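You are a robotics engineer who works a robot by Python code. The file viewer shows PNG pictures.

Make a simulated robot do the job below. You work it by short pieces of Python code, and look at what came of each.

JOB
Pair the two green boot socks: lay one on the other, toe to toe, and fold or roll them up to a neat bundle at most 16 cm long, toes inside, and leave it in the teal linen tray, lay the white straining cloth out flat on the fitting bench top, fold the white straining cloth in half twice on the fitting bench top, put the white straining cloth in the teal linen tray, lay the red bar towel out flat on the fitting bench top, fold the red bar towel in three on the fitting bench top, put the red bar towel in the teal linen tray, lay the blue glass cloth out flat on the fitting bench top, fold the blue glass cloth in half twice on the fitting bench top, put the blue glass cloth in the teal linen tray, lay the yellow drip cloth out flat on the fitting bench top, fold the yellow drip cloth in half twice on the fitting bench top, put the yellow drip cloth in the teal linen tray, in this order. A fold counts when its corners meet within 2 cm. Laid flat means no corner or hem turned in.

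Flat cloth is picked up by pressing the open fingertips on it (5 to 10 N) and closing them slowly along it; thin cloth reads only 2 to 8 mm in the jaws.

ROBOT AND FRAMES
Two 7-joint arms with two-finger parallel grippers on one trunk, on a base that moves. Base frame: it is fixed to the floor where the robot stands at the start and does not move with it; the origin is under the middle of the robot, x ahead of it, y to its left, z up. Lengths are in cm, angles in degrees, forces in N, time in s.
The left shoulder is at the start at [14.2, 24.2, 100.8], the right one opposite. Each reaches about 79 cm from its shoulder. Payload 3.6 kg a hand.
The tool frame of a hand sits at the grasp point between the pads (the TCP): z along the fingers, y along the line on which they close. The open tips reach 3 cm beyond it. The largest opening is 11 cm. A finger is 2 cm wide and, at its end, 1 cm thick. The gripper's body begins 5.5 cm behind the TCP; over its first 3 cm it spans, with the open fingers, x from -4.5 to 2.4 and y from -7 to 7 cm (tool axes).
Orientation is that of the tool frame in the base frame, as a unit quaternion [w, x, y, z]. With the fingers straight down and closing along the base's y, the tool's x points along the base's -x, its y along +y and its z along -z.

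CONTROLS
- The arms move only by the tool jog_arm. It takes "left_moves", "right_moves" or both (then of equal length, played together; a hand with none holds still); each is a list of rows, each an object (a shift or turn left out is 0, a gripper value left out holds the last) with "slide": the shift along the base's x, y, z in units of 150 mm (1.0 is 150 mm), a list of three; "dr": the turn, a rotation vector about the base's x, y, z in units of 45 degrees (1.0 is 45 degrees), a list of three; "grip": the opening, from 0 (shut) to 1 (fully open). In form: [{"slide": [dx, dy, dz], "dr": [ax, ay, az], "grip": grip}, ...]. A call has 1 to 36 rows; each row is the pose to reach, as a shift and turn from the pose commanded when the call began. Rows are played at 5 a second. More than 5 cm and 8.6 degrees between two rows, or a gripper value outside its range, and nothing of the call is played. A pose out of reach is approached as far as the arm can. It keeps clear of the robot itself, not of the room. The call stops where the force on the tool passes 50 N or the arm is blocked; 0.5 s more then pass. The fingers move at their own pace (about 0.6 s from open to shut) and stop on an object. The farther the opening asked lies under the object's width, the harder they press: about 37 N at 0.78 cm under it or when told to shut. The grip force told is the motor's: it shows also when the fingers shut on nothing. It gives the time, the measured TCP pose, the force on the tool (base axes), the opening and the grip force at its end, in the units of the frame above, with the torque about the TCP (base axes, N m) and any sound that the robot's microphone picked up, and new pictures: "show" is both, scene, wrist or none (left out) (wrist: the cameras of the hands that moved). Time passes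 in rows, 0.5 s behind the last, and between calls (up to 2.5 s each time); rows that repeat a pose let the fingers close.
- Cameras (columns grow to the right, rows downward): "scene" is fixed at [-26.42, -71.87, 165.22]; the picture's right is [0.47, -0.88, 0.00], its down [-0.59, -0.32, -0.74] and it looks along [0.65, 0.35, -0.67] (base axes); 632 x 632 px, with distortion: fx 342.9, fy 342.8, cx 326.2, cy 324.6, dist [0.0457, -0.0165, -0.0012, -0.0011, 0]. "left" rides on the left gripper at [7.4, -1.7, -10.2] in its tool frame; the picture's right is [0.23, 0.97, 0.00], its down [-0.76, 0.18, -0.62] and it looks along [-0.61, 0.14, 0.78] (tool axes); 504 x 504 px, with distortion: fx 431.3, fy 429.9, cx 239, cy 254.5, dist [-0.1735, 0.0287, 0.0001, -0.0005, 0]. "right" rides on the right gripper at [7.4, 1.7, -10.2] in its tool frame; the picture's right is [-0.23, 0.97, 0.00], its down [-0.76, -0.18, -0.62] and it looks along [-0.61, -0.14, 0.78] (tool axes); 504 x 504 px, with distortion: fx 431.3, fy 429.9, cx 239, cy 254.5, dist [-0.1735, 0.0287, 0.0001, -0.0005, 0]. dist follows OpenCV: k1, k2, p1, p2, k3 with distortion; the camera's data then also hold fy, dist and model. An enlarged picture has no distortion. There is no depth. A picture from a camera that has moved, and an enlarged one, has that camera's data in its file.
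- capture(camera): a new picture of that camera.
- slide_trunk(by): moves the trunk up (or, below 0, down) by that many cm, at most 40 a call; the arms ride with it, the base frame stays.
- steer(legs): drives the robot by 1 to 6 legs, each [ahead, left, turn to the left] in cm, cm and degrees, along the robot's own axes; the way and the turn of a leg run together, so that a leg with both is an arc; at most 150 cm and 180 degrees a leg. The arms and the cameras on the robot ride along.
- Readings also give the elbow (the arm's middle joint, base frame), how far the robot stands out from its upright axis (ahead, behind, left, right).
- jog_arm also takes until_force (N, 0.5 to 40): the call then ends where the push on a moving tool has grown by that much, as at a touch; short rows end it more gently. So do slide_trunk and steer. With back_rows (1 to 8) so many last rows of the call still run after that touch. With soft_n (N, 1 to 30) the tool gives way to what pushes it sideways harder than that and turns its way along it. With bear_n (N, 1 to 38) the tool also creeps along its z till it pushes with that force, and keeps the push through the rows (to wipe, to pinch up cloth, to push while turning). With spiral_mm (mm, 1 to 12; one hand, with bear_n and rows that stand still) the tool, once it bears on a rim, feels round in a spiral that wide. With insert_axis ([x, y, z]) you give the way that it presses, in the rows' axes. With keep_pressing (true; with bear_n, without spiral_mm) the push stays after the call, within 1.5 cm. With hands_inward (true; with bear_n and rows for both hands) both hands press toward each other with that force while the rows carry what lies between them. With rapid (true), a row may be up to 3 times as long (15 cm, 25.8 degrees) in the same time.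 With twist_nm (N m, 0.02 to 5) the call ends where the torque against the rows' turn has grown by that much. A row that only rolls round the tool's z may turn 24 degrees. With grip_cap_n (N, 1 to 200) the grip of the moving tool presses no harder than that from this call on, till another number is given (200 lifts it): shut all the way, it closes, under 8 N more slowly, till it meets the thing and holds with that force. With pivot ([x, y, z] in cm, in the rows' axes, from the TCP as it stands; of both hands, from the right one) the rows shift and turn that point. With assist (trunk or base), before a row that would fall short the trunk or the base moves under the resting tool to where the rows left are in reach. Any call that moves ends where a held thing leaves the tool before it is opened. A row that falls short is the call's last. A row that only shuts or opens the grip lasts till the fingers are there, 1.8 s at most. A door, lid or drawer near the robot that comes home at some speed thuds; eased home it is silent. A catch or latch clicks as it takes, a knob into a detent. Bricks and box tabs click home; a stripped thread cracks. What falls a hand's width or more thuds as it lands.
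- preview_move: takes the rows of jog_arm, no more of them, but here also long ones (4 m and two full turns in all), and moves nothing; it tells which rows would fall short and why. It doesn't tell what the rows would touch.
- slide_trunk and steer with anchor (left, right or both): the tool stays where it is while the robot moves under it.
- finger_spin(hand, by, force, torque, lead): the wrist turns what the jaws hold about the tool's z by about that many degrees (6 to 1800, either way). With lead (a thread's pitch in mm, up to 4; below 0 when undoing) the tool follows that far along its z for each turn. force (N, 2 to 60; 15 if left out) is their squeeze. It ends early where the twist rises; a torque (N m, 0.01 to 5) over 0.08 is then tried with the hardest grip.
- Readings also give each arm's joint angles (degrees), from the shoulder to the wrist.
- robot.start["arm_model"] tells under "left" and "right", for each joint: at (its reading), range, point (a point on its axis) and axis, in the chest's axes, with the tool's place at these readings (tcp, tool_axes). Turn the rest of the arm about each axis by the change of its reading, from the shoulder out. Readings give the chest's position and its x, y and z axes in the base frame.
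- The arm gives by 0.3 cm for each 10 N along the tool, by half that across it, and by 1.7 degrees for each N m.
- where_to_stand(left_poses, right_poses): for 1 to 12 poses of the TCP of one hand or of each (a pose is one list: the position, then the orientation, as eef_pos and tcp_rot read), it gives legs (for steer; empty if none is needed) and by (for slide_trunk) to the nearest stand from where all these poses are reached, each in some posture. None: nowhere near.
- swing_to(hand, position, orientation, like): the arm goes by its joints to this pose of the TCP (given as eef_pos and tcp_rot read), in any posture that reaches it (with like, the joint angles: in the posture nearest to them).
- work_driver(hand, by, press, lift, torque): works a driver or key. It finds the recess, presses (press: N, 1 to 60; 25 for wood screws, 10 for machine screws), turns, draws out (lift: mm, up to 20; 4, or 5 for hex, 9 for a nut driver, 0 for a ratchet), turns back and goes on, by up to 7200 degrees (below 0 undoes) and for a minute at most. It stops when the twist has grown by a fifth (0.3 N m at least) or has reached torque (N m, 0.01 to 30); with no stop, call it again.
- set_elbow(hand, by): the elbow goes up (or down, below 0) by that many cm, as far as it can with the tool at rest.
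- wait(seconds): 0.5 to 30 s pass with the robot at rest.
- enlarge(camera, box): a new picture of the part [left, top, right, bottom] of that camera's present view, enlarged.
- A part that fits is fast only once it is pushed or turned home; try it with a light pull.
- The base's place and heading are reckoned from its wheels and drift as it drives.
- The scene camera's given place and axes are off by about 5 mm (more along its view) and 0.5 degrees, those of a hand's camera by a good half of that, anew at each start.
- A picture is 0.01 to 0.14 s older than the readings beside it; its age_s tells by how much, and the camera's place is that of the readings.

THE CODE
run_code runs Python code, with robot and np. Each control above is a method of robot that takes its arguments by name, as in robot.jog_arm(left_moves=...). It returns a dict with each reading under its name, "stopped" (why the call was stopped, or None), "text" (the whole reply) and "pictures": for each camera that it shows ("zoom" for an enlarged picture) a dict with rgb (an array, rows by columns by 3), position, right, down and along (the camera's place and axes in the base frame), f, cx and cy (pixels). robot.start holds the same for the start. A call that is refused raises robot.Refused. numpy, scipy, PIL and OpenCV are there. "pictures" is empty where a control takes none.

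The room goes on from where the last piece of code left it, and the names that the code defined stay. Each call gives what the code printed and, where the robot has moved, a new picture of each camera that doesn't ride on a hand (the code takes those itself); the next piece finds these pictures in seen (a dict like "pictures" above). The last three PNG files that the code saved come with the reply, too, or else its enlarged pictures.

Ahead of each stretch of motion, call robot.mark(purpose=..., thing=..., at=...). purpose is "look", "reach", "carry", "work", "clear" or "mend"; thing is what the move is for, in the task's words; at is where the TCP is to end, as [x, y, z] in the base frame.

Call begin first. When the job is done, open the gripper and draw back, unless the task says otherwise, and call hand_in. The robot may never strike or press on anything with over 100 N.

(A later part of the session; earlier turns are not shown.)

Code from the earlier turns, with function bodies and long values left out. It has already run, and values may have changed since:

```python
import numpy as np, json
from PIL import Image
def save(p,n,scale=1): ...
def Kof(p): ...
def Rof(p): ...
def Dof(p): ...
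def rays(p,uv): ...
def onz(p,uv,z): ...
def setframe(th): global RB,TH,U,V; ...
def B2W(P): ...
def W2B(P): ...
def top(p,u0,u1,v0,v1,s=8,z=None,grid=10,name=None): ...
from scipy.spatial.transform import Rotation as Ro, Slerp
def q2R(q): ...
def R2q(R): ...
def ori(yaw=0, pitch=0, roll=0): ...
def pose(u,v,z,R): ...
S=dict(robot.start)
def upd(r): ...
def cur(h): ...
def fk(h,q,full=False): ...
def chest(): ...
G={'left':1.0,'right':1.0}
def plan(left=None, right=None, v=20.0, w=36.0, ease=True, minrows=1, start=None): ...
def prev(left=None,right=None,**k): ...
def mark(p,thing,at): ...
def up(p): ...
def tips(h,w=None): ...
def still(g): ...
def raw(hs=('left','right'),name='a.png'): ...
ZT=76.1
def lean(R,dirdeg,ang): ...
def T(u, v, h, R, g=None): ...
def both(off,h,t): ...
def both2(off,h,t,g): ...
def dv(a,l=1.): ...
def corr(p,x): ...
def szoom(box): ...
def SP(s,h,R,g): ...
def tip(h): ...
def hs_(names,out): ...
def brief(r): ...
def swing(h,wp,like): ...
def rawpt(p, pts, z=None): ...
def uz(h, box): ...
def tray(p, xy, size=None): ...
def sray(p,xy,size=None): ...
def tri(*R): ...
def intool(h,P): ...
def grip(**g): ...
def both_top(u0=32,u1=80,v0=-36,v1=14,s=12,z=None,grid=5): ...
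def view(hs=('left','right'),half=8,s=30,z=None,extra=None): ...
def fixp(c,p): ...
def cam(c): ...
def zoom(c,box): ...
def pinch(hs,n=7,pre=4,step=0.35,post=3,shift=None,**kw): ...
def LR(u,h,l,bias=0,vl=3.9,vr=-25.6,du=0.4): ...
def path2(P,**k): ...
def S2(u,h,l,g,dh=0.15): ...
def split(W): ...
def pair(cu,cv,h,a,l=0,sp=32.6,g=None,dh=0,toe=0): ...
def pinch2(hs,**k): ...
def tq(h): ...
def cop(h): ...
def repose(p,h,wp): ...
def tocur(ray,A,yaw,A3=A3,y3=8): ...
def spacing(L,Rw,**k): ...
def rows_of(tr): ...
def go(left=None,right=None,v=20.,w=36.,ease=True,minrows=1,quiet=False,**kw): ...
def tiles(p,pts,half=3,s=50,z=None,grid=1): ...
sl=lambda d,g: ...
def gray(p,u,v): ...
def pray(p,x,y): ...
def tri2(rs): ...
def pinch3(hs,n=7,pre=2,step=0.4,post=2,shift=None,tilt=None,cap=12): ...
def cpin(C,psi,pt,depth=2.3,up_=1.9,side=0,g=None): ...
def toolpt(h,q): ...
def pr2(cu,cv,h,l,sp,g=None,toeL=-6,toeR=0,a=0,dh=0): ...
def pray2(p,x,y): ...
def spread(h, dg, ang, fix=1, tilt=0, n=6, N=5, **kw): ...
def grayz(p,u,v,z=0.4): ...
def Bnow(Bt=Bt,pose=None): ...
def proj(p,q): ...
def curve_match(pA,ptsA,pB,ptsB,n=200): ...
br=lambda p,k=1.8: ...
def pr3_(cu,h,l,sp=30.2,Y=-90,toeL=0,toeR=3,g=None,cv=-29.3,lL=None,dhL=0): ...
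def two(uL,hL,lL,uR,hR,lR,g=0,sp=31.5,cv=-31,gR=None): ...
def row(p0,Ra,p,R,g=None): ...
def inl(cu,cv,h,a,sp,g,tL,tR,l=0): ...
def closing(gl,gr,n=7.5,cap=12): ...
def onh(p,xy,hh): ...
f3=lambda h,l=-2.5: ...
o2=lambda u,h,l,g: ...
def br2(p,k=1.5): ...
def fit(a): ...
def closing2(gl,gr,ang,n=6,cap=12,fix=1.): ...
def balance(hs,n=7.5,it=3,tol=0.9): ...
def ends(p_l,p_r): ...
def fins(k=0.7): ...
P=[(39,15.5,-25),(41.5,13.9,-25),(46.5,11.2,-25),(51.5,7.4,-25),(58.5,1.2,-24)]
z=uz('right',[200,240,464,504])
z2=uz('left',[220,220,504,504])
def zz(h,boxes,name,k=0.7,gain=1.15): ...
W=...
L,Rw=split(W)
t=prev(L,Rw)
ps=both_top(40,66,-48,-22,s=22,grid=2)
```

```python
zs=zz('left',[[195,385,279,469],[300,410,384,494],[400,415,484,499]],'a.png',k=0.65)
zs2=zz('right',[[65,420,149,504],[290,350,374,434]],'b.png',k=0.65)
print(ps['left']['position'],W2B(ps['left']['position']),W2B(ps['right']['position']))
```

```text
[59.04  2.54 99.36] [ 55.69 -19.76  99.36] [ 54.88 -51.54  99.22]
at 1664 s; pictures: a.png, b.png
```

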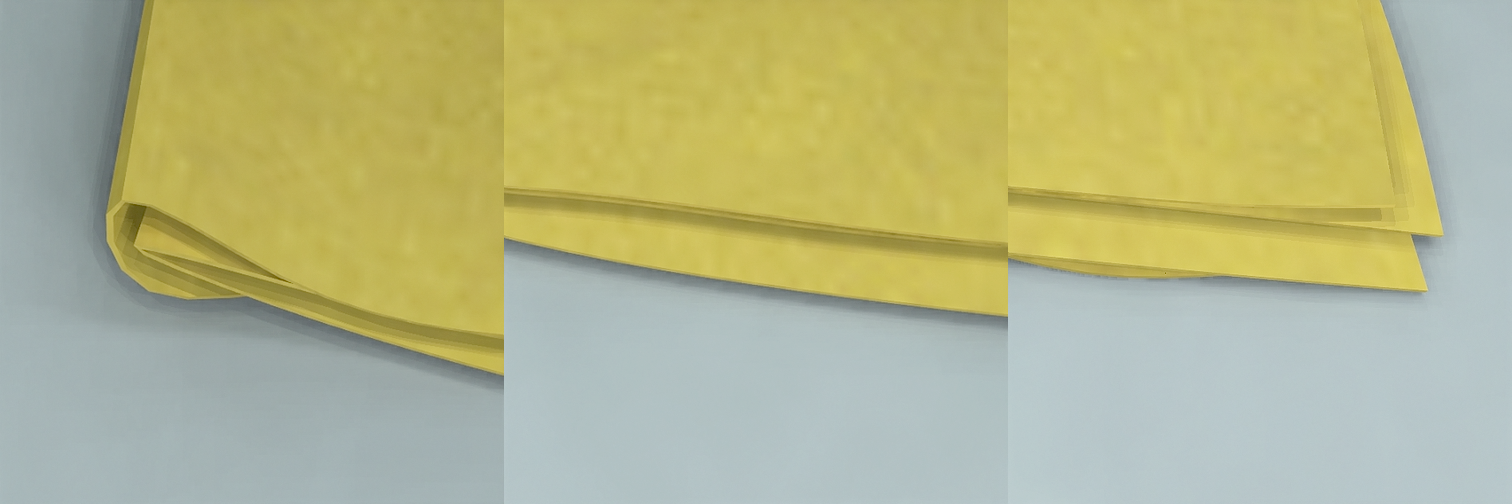

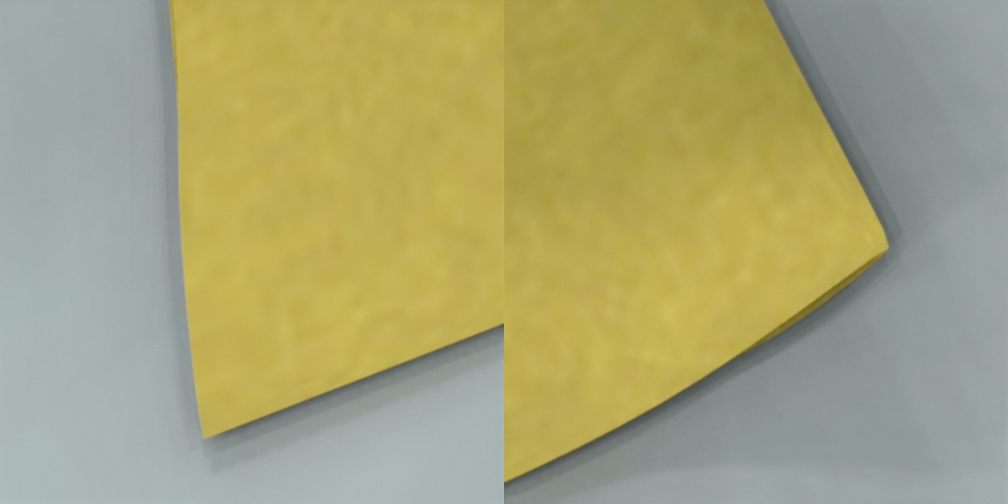

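```python
print(tip('left').round(2),tip('right').round(2),S['time'],G)
W=[inl(58.0,-35.25,6,6.8,11.6,7.4,6,8,-1.5),inl(58.0,-35.25,1.7,6.8,11.25,7.4,6,8,-2.0)]
L,Rw=split(W);t=prev(L,Rw);ok='every' in t;print(ok)
if ok:
    mark('reach','yellow drip cloth',[57.3,-29.7,ZT+3.4])
    r=go(L,Rw,v=13)
ps=both_top(42,66,-47,-23,s=24,grid=2)
```

```text
[ 56.99 -28.56  10.89] [ 57.08 -42.5   10.99] 1664.2 {'left': 0.6363636363636364, 'right': 0.6363636363636364}
4 rows: every row is in reach
True
l tip=[ 57.38 -29.53   1.58] F=[ 0.8 -0.2  0.1] w=7.50 gf=0 q=[83, 24, -98, 97, 98, -85, 16] elb=[ 45.  -1. 108.]
r tip=[ 58.77 -40.81   1.74] F=[-0.5  0.6  0.8] w=7.42 gf=0 q=[85, 24, -99, 93, 102, -82, -2] elb=[ 45. -69. 109.]
t=1666.1 stopped=None chest=[ 18.6 -35.5 117. ] []
at 1666 s; pictures: scene, t2.png, a.png, b.png
```

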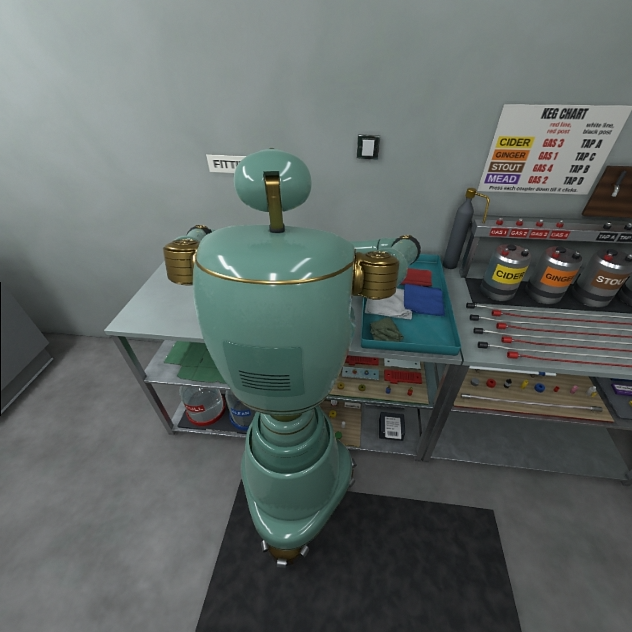

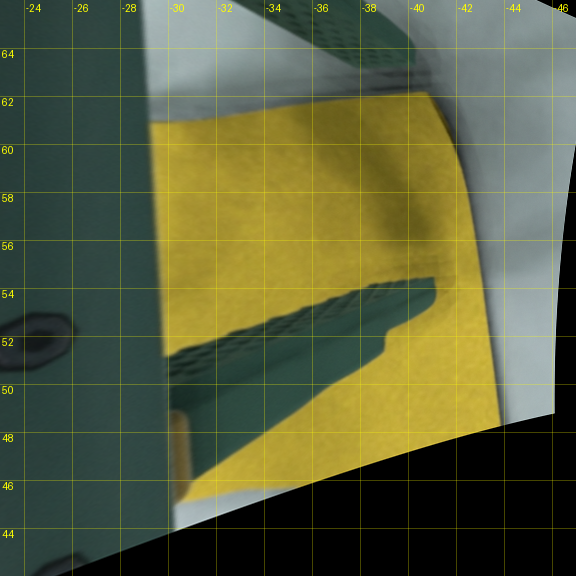

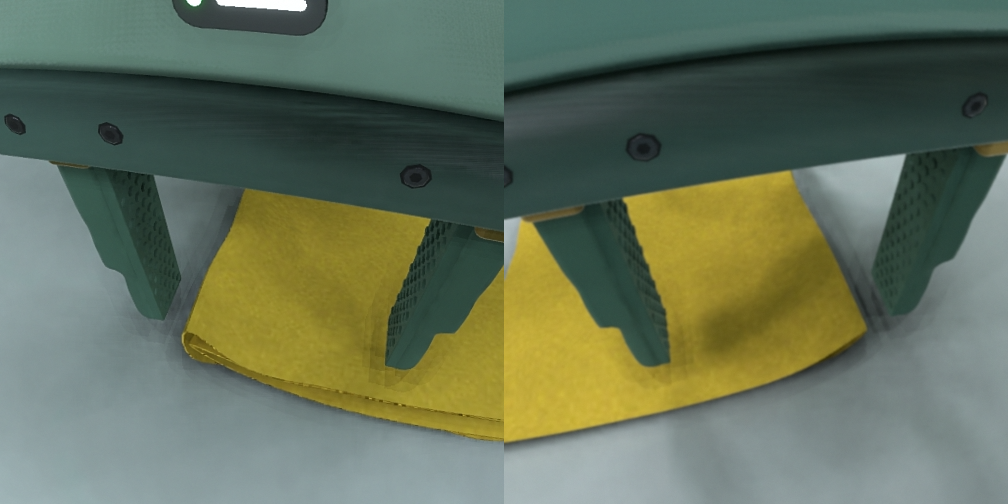

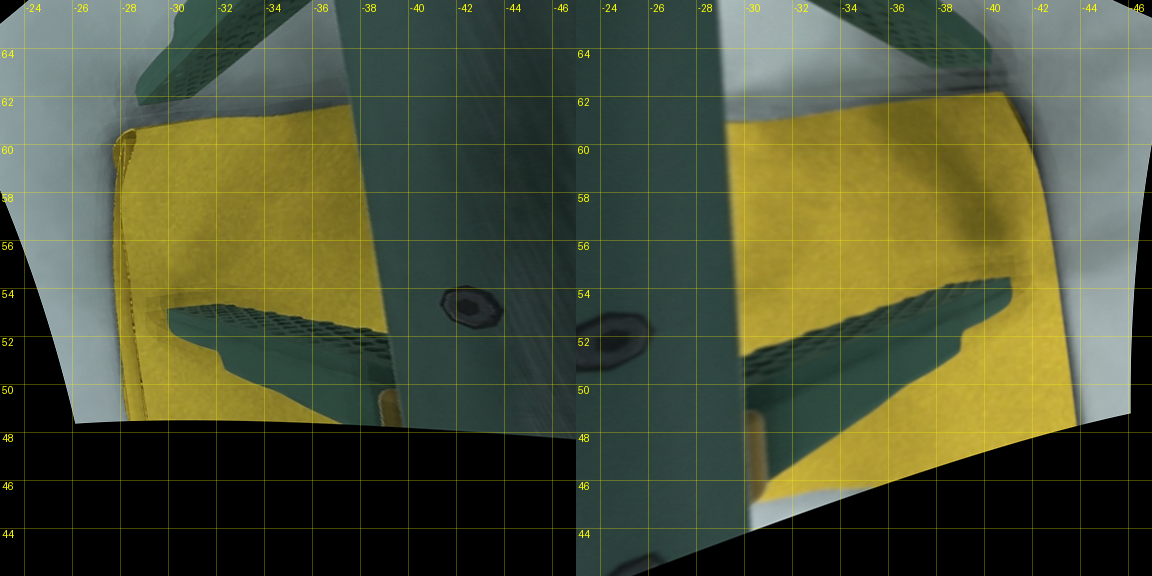

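```python
g=7.45/11;G['left']=G['right']=g
mark('work','yellow drip cloth',[58.3,-29.5,ZT+3.3])
def dn(h,to): 
    d=to-tip(h)[2];return [sl([0,0,d*0.6],g),sl([0,0,d*0.9],g)]+[sl([0,0,d],g)]*4
r=upd(robot.jog_arm(left_moves=dn('left',0.42),right_moves=dn('right',0.42),bear_n=2));brief(r)
print(cop('left'),cop('right'))
ps0=both_top(42,66,-47,-23,s=24,grid=2)
```

```text
l tip=[ 57.08 -29.41   0.3 ] F=[-1.4  0.1  2.4] w=7.52 gf=0 q=[81, 24, -98, 96, 97, -84, 15] elb=[ 45.  -1. 107.]
r tip=[ 58.8  -40.65   0.17] F=[-1.7  1.2  3.9] w=7.41 gf=0 q=[83, 23, -99, 91, 100, -80, -3] elb=[ 46. -69. 108.]
t=1668.6 stopped=None chest=[ 18.6 -35.4 116.9] ['left_mean force: [-0.13, -0.08, 1.7]', 'right_mean force: [-2.11, -0.08, 2.63]']
(-0.37, 2.4) (-3.42, 3.6)
at 1669 s; pictures: scene, t2.png, a.png, b.png
```

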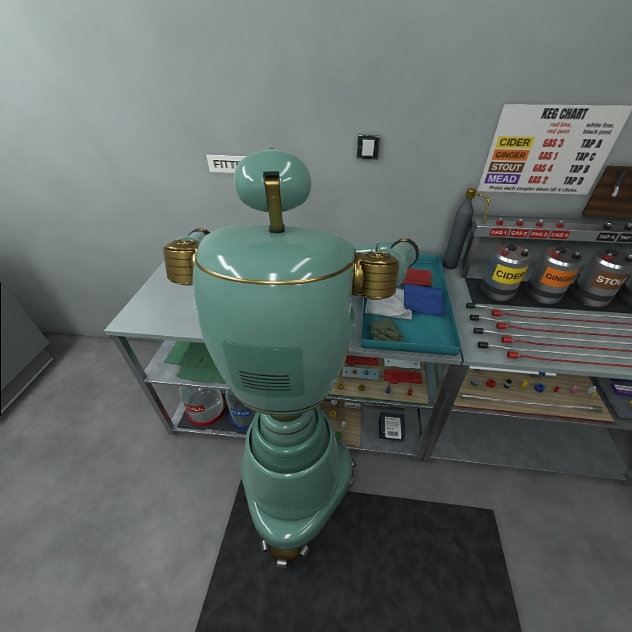

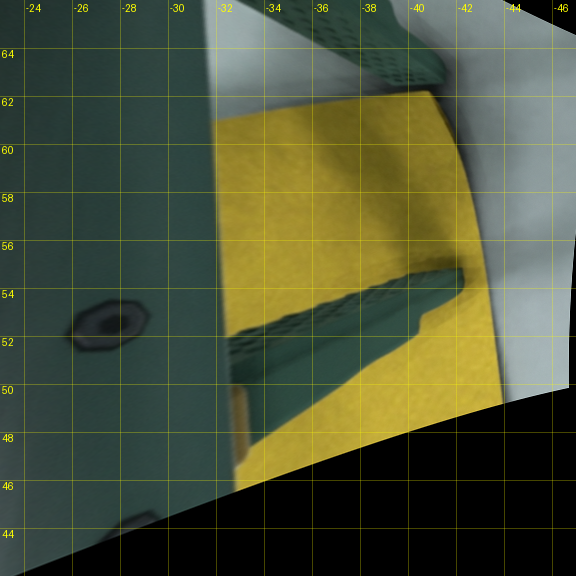

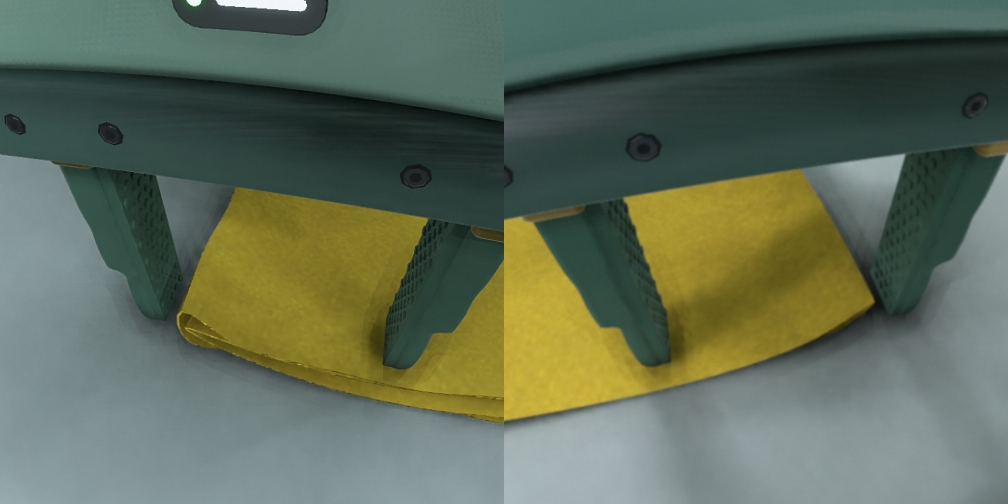

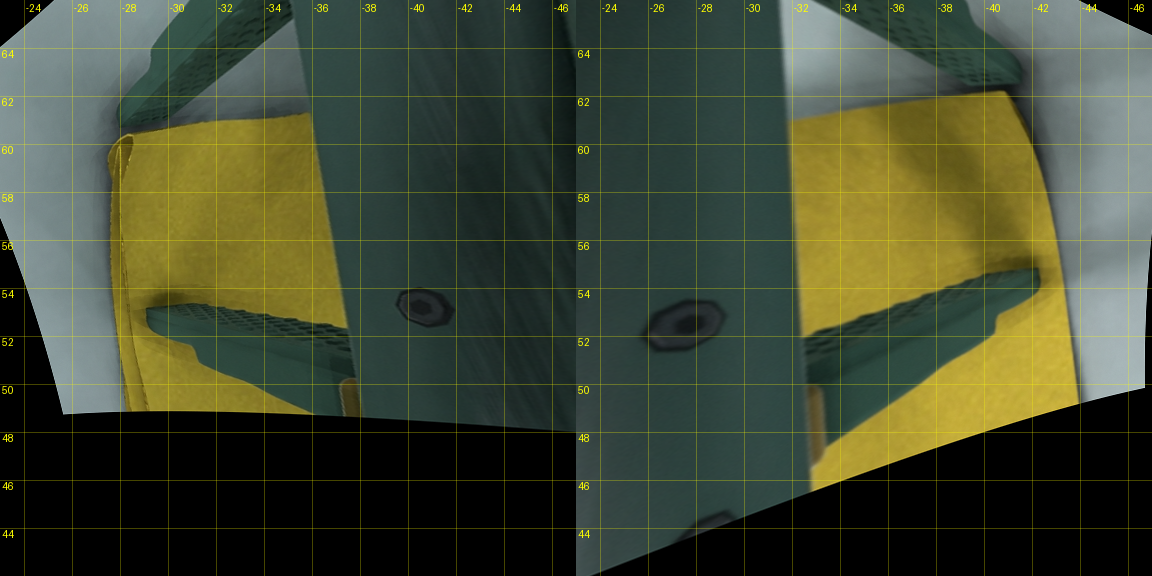

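```python
def rowt(h,d,ang,deg,g):
    Q=lean(Ro.identity(),ang,deg+1e-6);z=cur(h)[1].apply([0,0,3.])
    return {'slide':[float(x) for x in (z-Q.apply(z)+B2W(d))/15],'dr':[float(x) for x in np.degrees(Q.as_rotvec())/45],'grip':float(g)}
mv={}
for h,tl in(('left',0.6),('right',1.1)):
    e=dv(8,1.0)
    mv[h+'_moves']=[rowt(h,[0,0,0.05],6.8,tl,g)]*2+[rowt(h,[e[0]*k/4,e[1]*k/4,0.05],6.8,tl,g) for k in range(1,5)]
r=upd(robot.jog_arm(**mv,bear_n=1.8));brief(r)
print(cop('left'),cop('right'))
ps=both_top(42,66,-47,-23,s=24,grid=2)
zs=zz('left',[[150,280,250,380],[404,350,504,450]],'c.png',k=0.65)
```

```text
l tip=[ 58.15 -29.48   0.25] F=[-0.4 -0.7  2. ] w=7.53 gf=0 q=[82, 23, -98, 94, 97, -84, 14] elb=[ 45.  -1. 107.]
r tip=[ 59.67 -40.55   0.14] F=[-0.8 -0.4  3.5] w=7.42 gf=0 q=[83, 23, -99, 90, 100, -80, -4] elb=[ 46. -69. 108.]
t=1671.1 stopped=None chest=[ 18.6 -35.4 116.9] []
(-2.62, 1.9) (4.09, 3.5)
at 1671 s; pictures: scene, a.png, b.png, c.png
```

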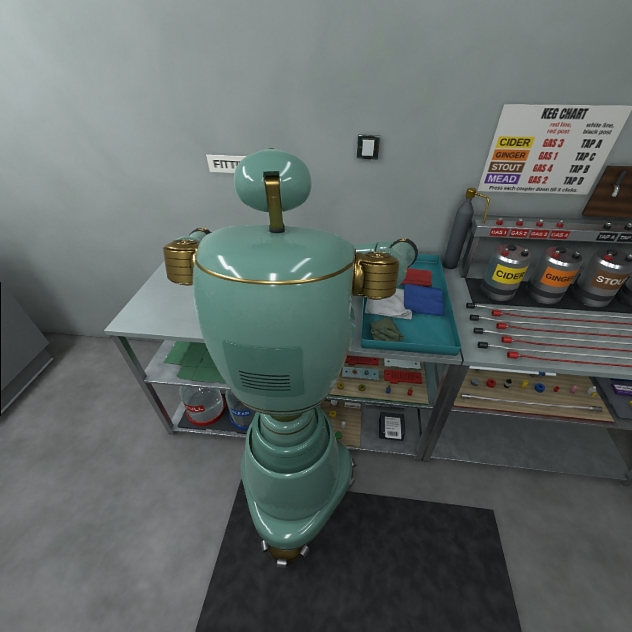

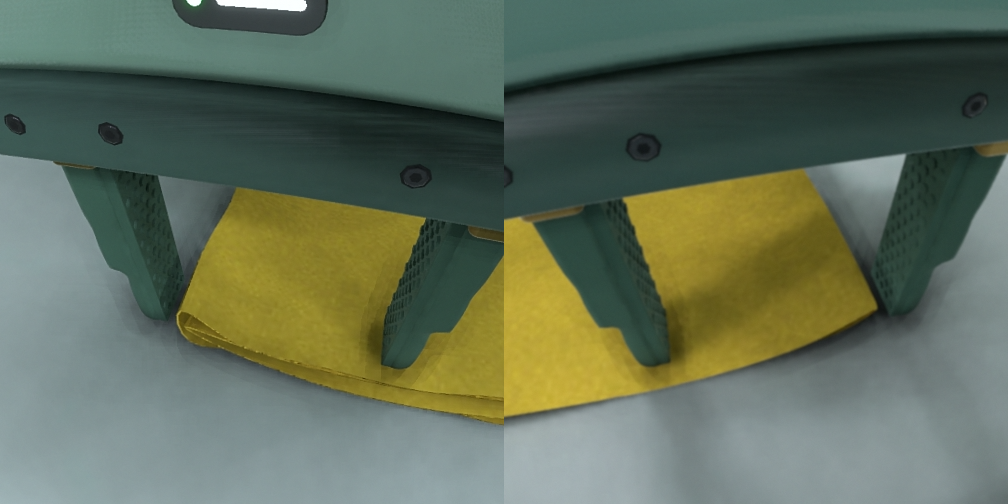

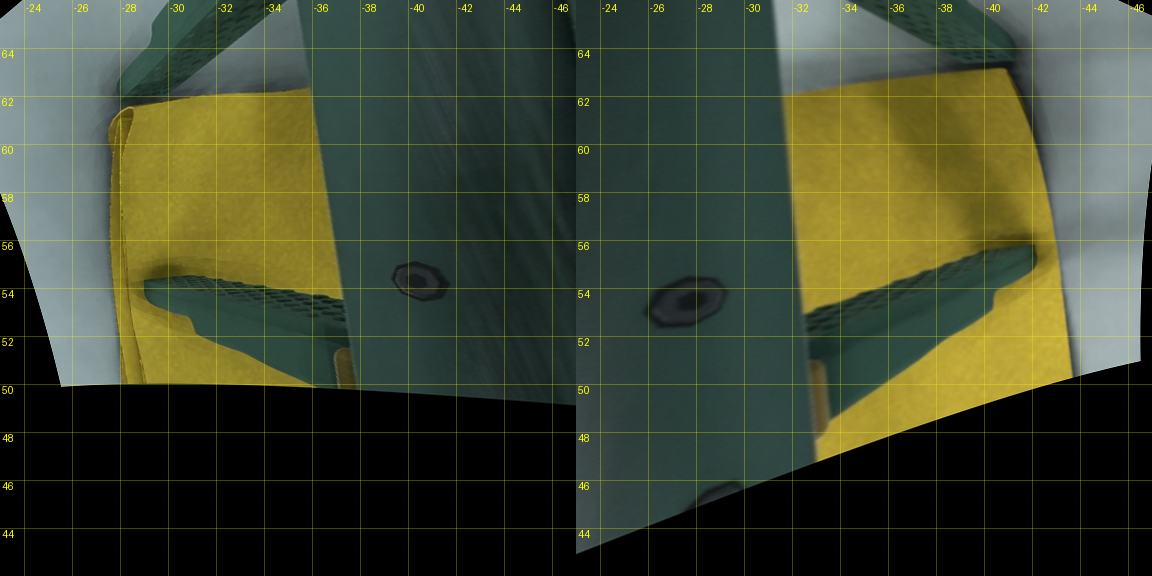

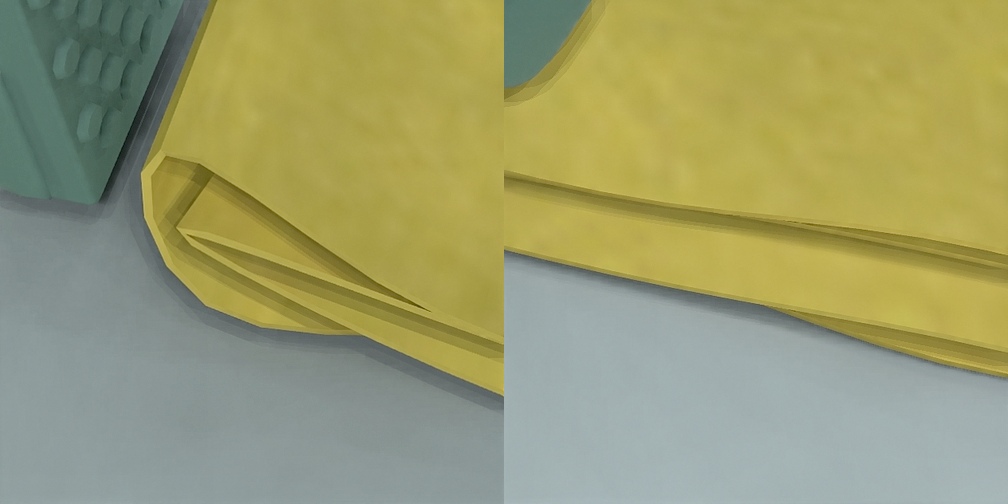

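```python
mark('reach','yellow drip cloth',[54.7,-29.9,ZT+3.3])
gs=[7.45,7.45]+list(np.arange(7.0,1.1,-0.4))+[1.0,1.0]
r=closing2(gs,gs,186.8,n=5.5,fix=0.98)
print(cop('left'),cop('right'))
ps=both_top(42,66,-47,-23,s=24,grid=2)
z=uz('right',[150,170,400,420]);z2=uz('left',[150,170,400,420])
Image.fromarray(np.clip((np.hstack([up(z2),up(z)])/255)**0.7*1.2*255,0,255).astype(np.uint8)).save('c.png')
```

```text
l tip=[ 54.95 -29.81   0.25] F=[-1.  -0.6  5.5] w=1.30 gf=10 q=[81, 24, -100, 101, 94, -84, 21] elb=[ 44.  -1. 107.]
r tip=[ 56.71 -40.93   0.16] F=[-1.8  1.4  8.2] w=1.03 gf=7 q=[82, 25, -100, 98, 97, -80, 2] elb=[ 45. -70. 107.]
t=1676.4 stopped=None chest=[ 18.5 -35.4 116.9] []
(-0.58, 5.4) (0.81, 7.9)
at 1676 s; pictures: scene, a.png, b.png, c.png
```

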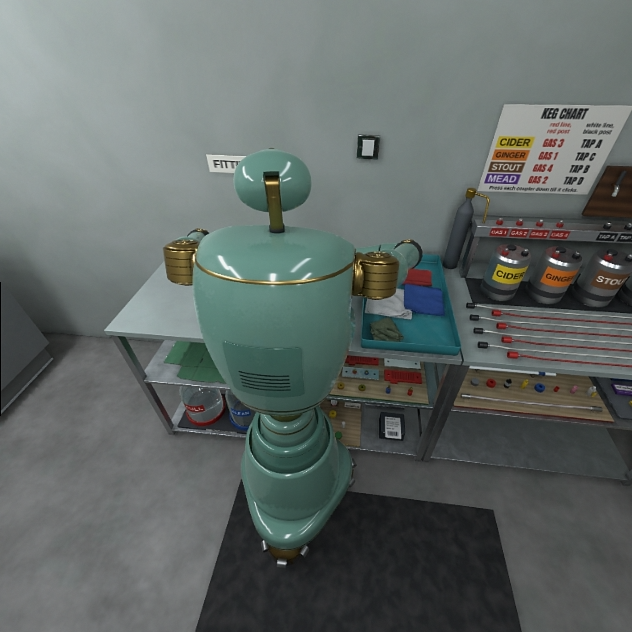

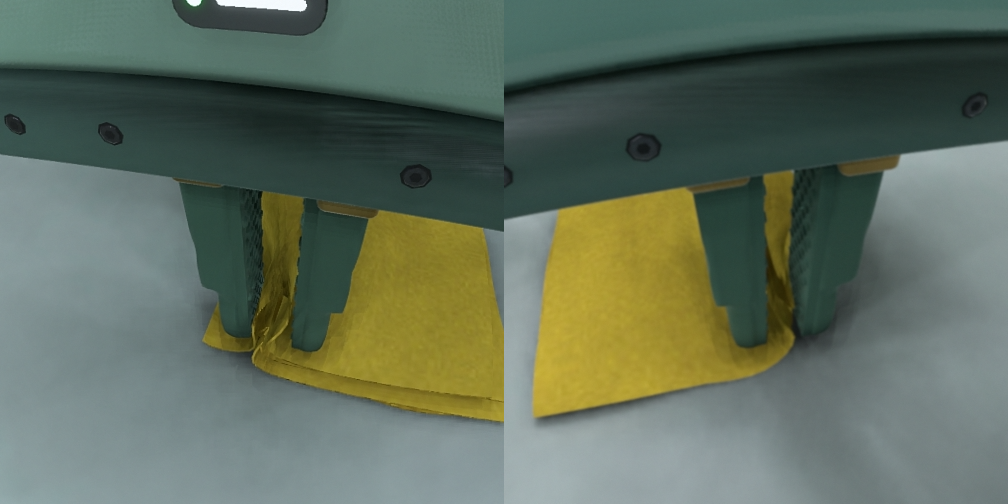

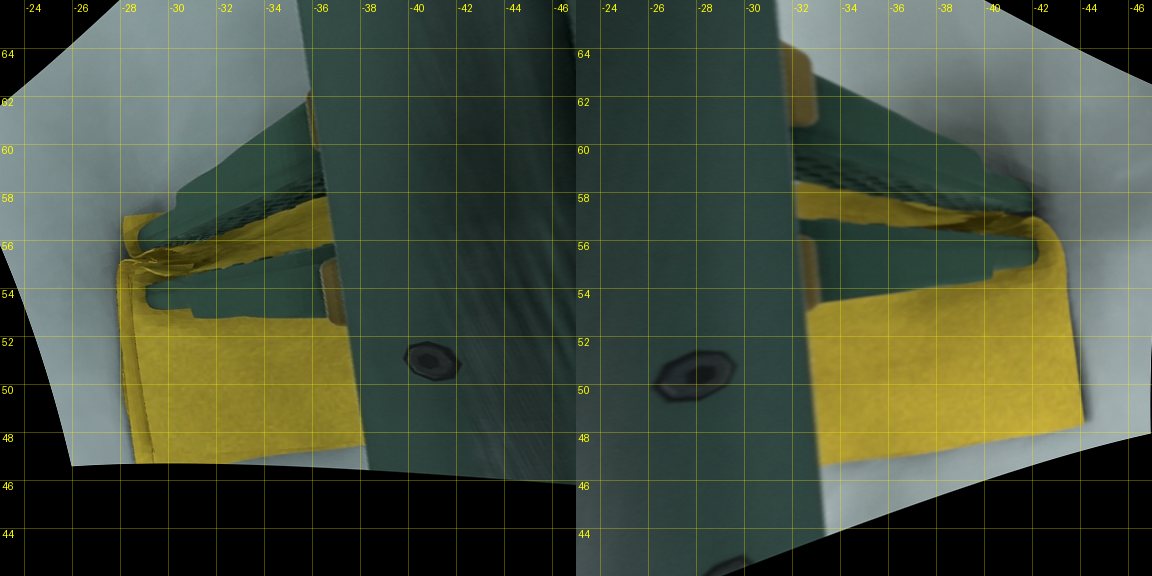

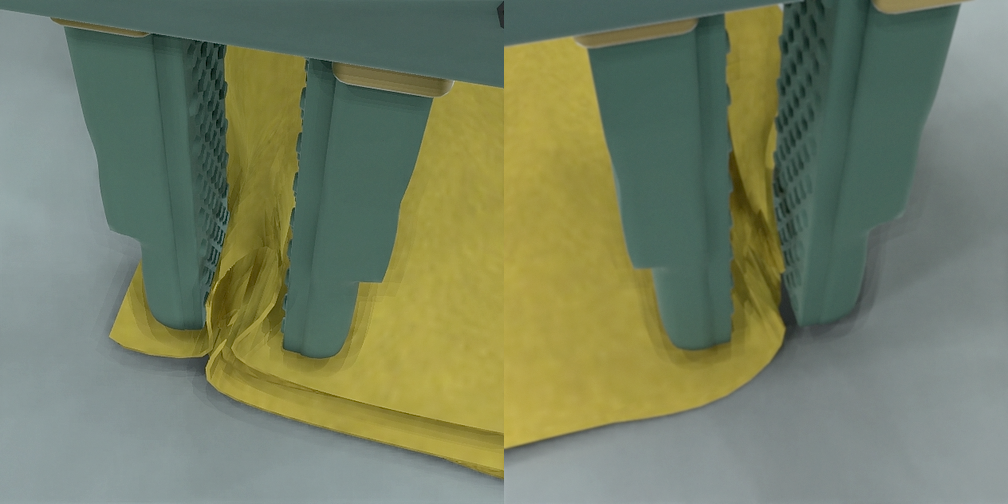

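```python
z2=uz('left',[195,265,325,395]);z=uz('right',[215,255,345,385])
Image.fromarray(np.clip((np.hstack([up(z2),up(z)])/255)**0.6*1.25*255,0,255).astype(np.uint8)).resize((1512,756),Image.LANCZOS).save('c.png')
```

```text
at 1676 s; pictures: c.png
```

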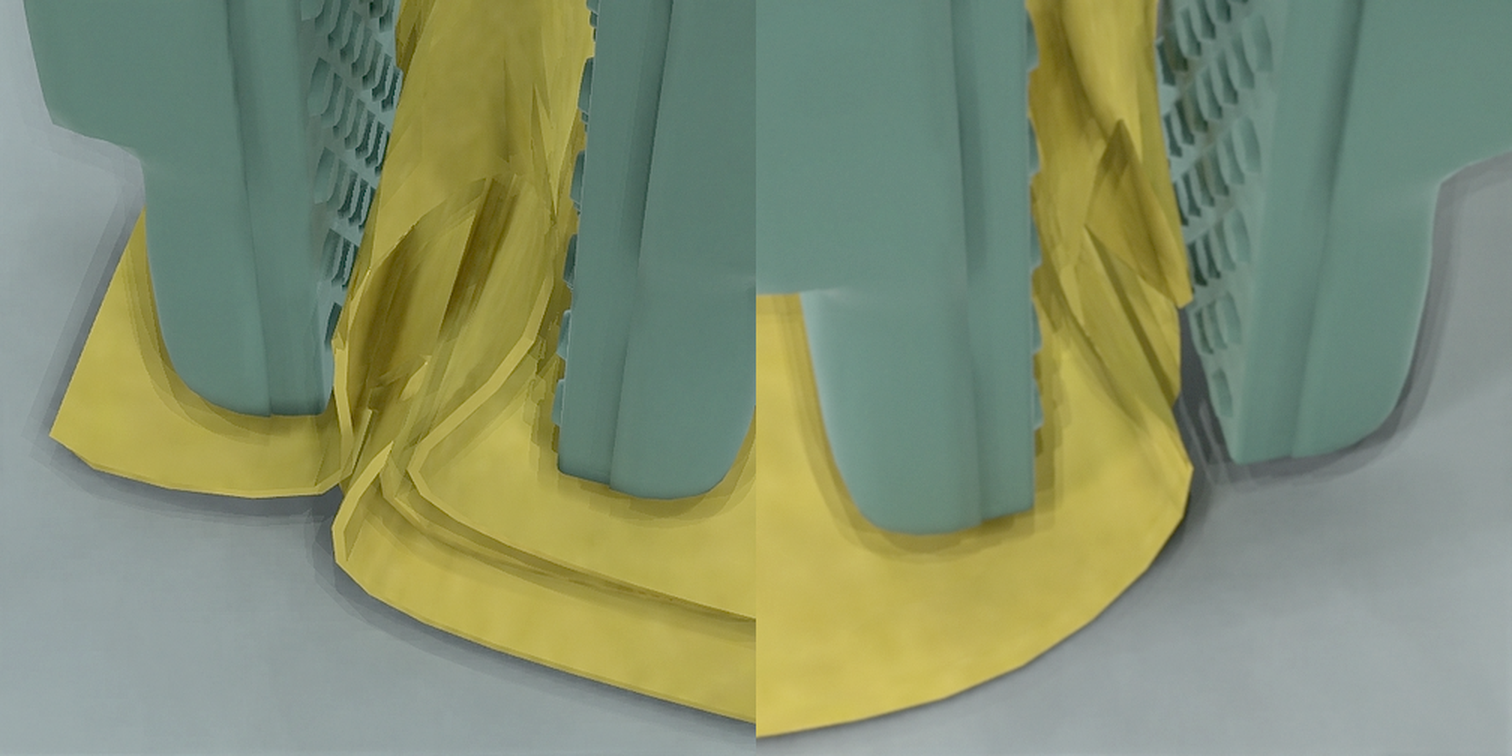

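```python
mark('mend','yellow drip cloth',[57.2,-29.6,ZT+3.3])
gl=list(np.linspace(1.5,5.8,11))+[5.8];gr=list(np.linspace(1.5,7.0,11))+[7.0]
r=closing2(gl,gr,186.8,n=5.5,fix=0.97)
print(cop('left'),cop('right'))
ps=both_top(42,66,-47,-23,s=24,grid=2)
z=uz('right',[130,190,400,460]);z2=uz('left',[130,190,400,460])
Image.fromarray(np.clip((np.hstack([up(z2),up(z)])/255)**0.7*1.2*255,0,255).astype(np.uint8)).save('c.png')
```

```text
l tip=[ 57.28 -29.49   0.16] F=[-1.2 -0.7  4.7] w=5.78 gf=1 q=[81, 24, -98, 96, 96, -84, 16] elb=[ 44.  -1. 107.]
r tip=[ 59.23 -40.48   0.11] F=[-0.6  0.   4.9] w=7.03 gf=1 q=[82, 23, -99, 91, 99, -80, -3] elb=[ 46. -69. 107.]
t=1679.1 stopped=None chest=[ 18.5 -35.4 116.9] []
(-3.39, 4.6) (5.69, 4.8)
at 1679 s; pictures: scene, a.png, b.png, c.png
```

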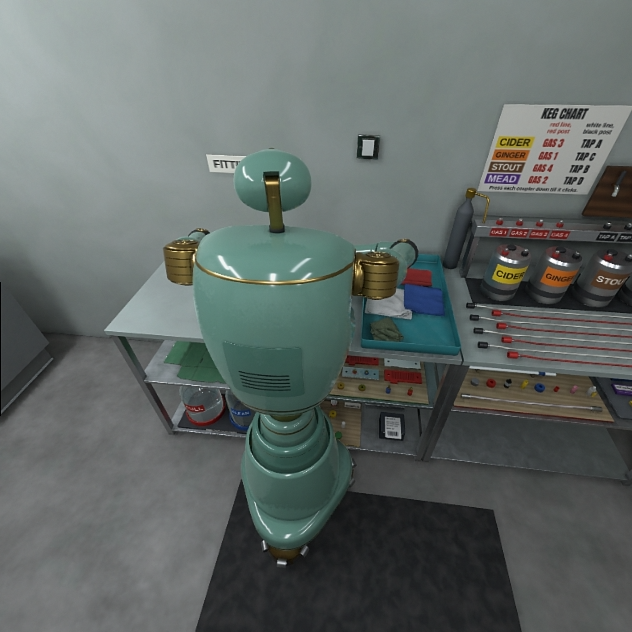

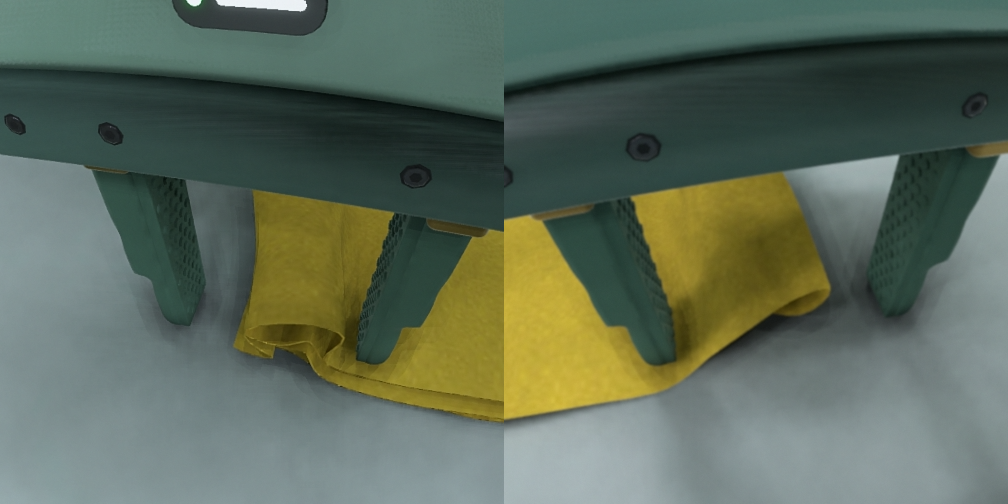

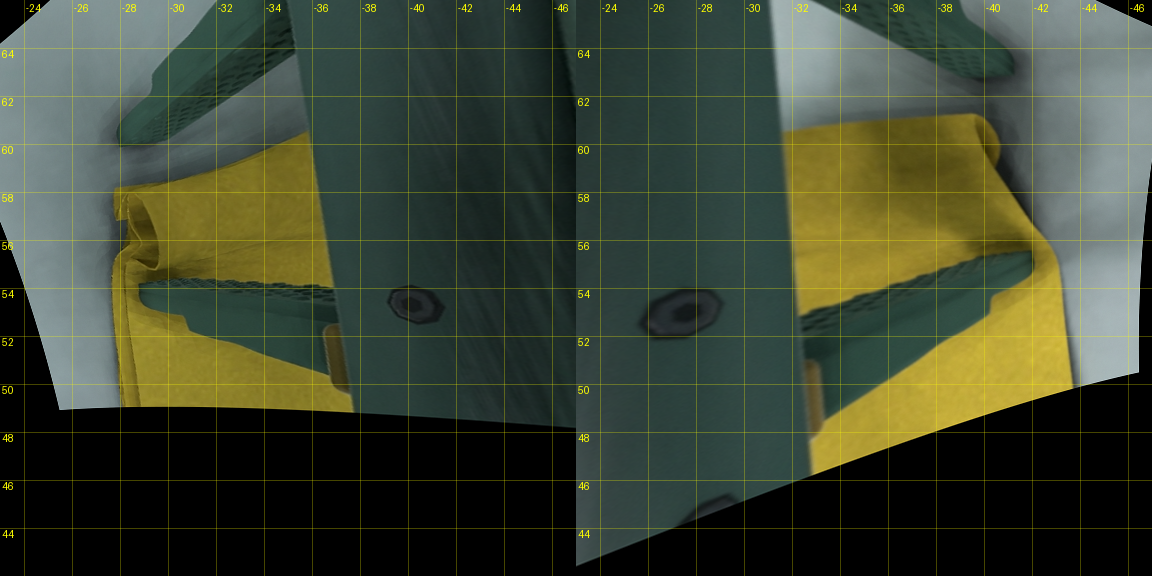

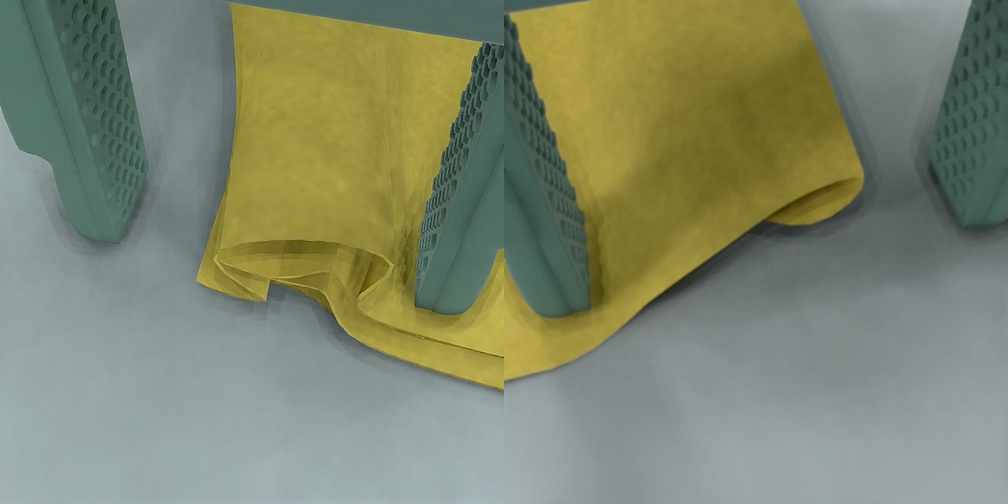

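```python
g3=3.2
Lw=[inl(58.0,-35.25,2.4,6.8,11.25,5.8,6,8,-1.6)[0]]
def Lp(u,v,h,g,l,a=6.8,toe=6): return T(u,v,h,lean(ori(-90+a,toe),a,l),g)
def Rp(u,v,h,g,l,a=6.8,toe=8): return T(u,v,h,lean(ori(90+a,toe),a,l),g)
Lw=[Lp(57.2,-29.45,2.3,5.8,-1.6),Lp(56.0,-29.4,3.2,4.2,-2.2),Lp(55.3,-29.35,2.6,g3,-2.6),Lp(55.3,-29.35,2.2,g3,-2.6)]
t=prev(Lw,None);ok='every' in t;print(ok)
if ok:
    mark('mend','yellow drip cloth',[55.3,-29.4,ZT+3.3])
    r=go(Lw,None,v=6)
ps=both_top(48,66,-45,-23,s=28,grid=2)
z2=uz('left',[160,230,400,470]);Image.fromarray(np.clip((up(z2)/255)**0.7*1.2*255,0,255).astype(np.uint8)).save('c.png')
```

```text
3 rows: every row is in reach
True
l tip=[ 55.42 -29.34   2.07] F=[-1.  -0.  -0.5] w=3.67 gf=0 q=[83, 26, -98, 101, 98, -86, 20] elb=[ 44.  -0. 108.]
r tip=[ 59.27 -40.48   0.11] F=[-1.1 -0.5  5.2] w=7.03 gf=1 q=[82, 23, -99, 91, 99, -80, -3] elb=[ 46. -69. 108.]
t=1680.8 stopped=None chest=[ 18.6 -35.4 116.9] []
at 1681 s; pictures: scene, a.png, b.png, c.png
```

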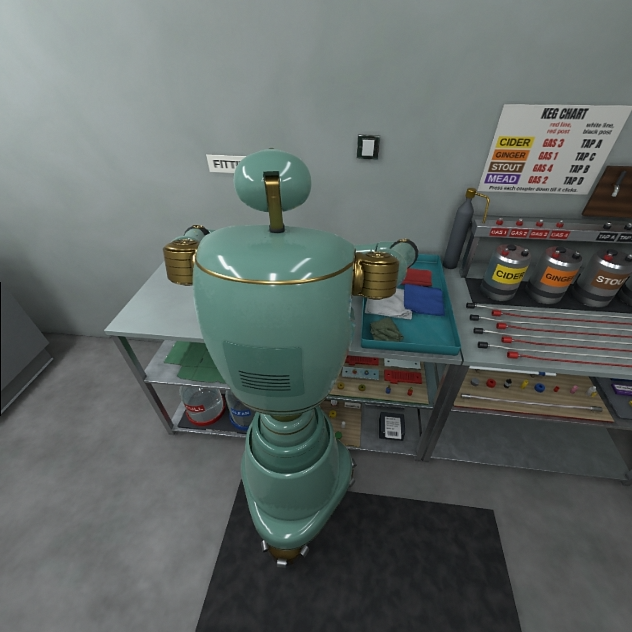

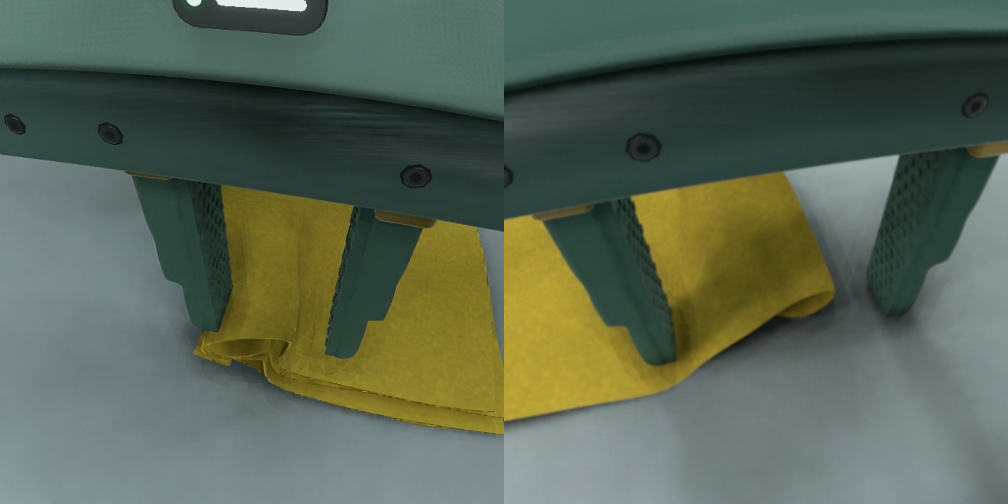

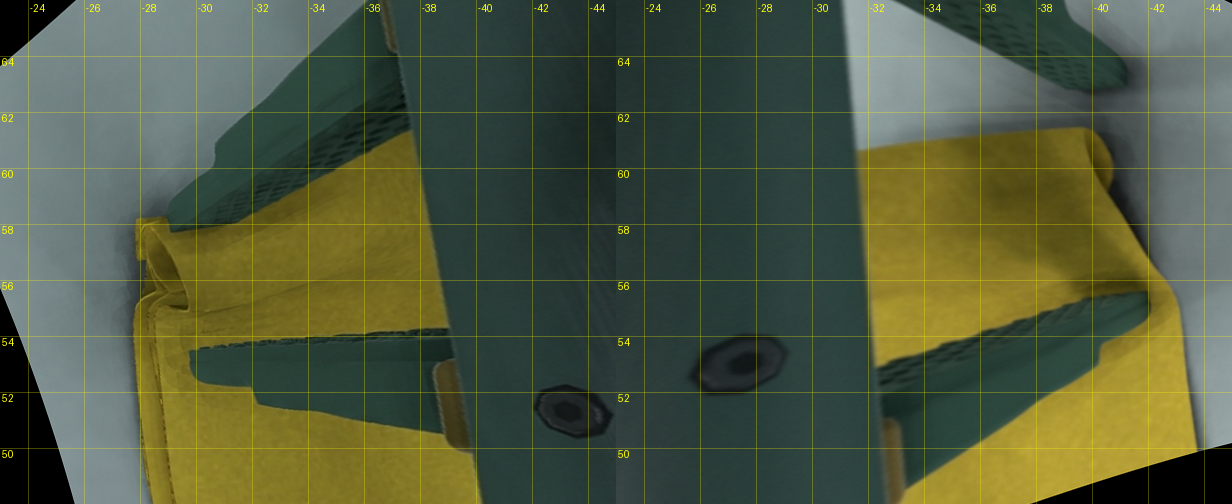

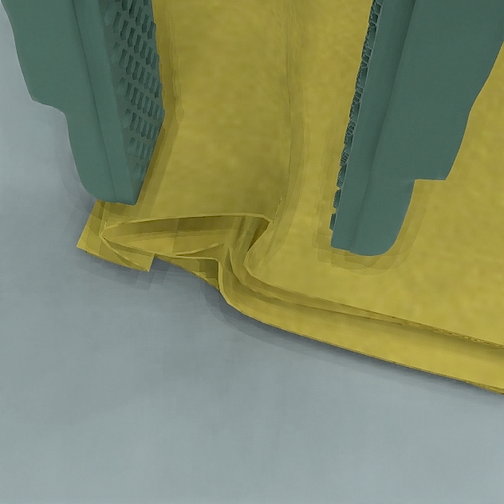

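```python
g=3.67/11;G['left']=g
d=np.array([55.1,-29.35,0.3])-tip('left')
r=upd(robot.jog_arm(left_moves=[sl(d*[1,1,0.3],g),sl(d*[1,1,0.6],g),sl(d*[1,1,0.85],g)]+[sl(d,g)]*4,bear_n=6));brief(r)
print(cop('left'))
ps=both_top(48,66,-45,-23,s=28,grid=2)
z2=uz('left',[160,230,400,470]);Image.fromarray(np.clip((up(z2)/255)**0.7*1.2*255,0,255).astype(np.uint8)).save('c.png')
```

```text
l tip=[ 55.14 -29.23   0.47] F=[ 1.2 -0.   7. ] w=3.68 gf=0 q=[81, 25, -99, 100, 96, -84, 19] elb=[ 44.  -0. 107.]
r tip=[ 59.25 -40.47   0.11] F=[-0.7  0.1  6. ] w=7.03 gf=0 q=[82, 23, -99, 91, 99, -80, -3] elb=[ 46. -69. 107.]
t=1682.7 stopped=None chest=[ 18.5 -35.4 116.9] ['left_mean force: [0.03, -1.14, 9.11]', 'right_mean force: [-0.14, -0.18, 5.91]']
(1.17, 7.0)
at 1683 s; pictures: scene, a.png, b.png, c.png
```

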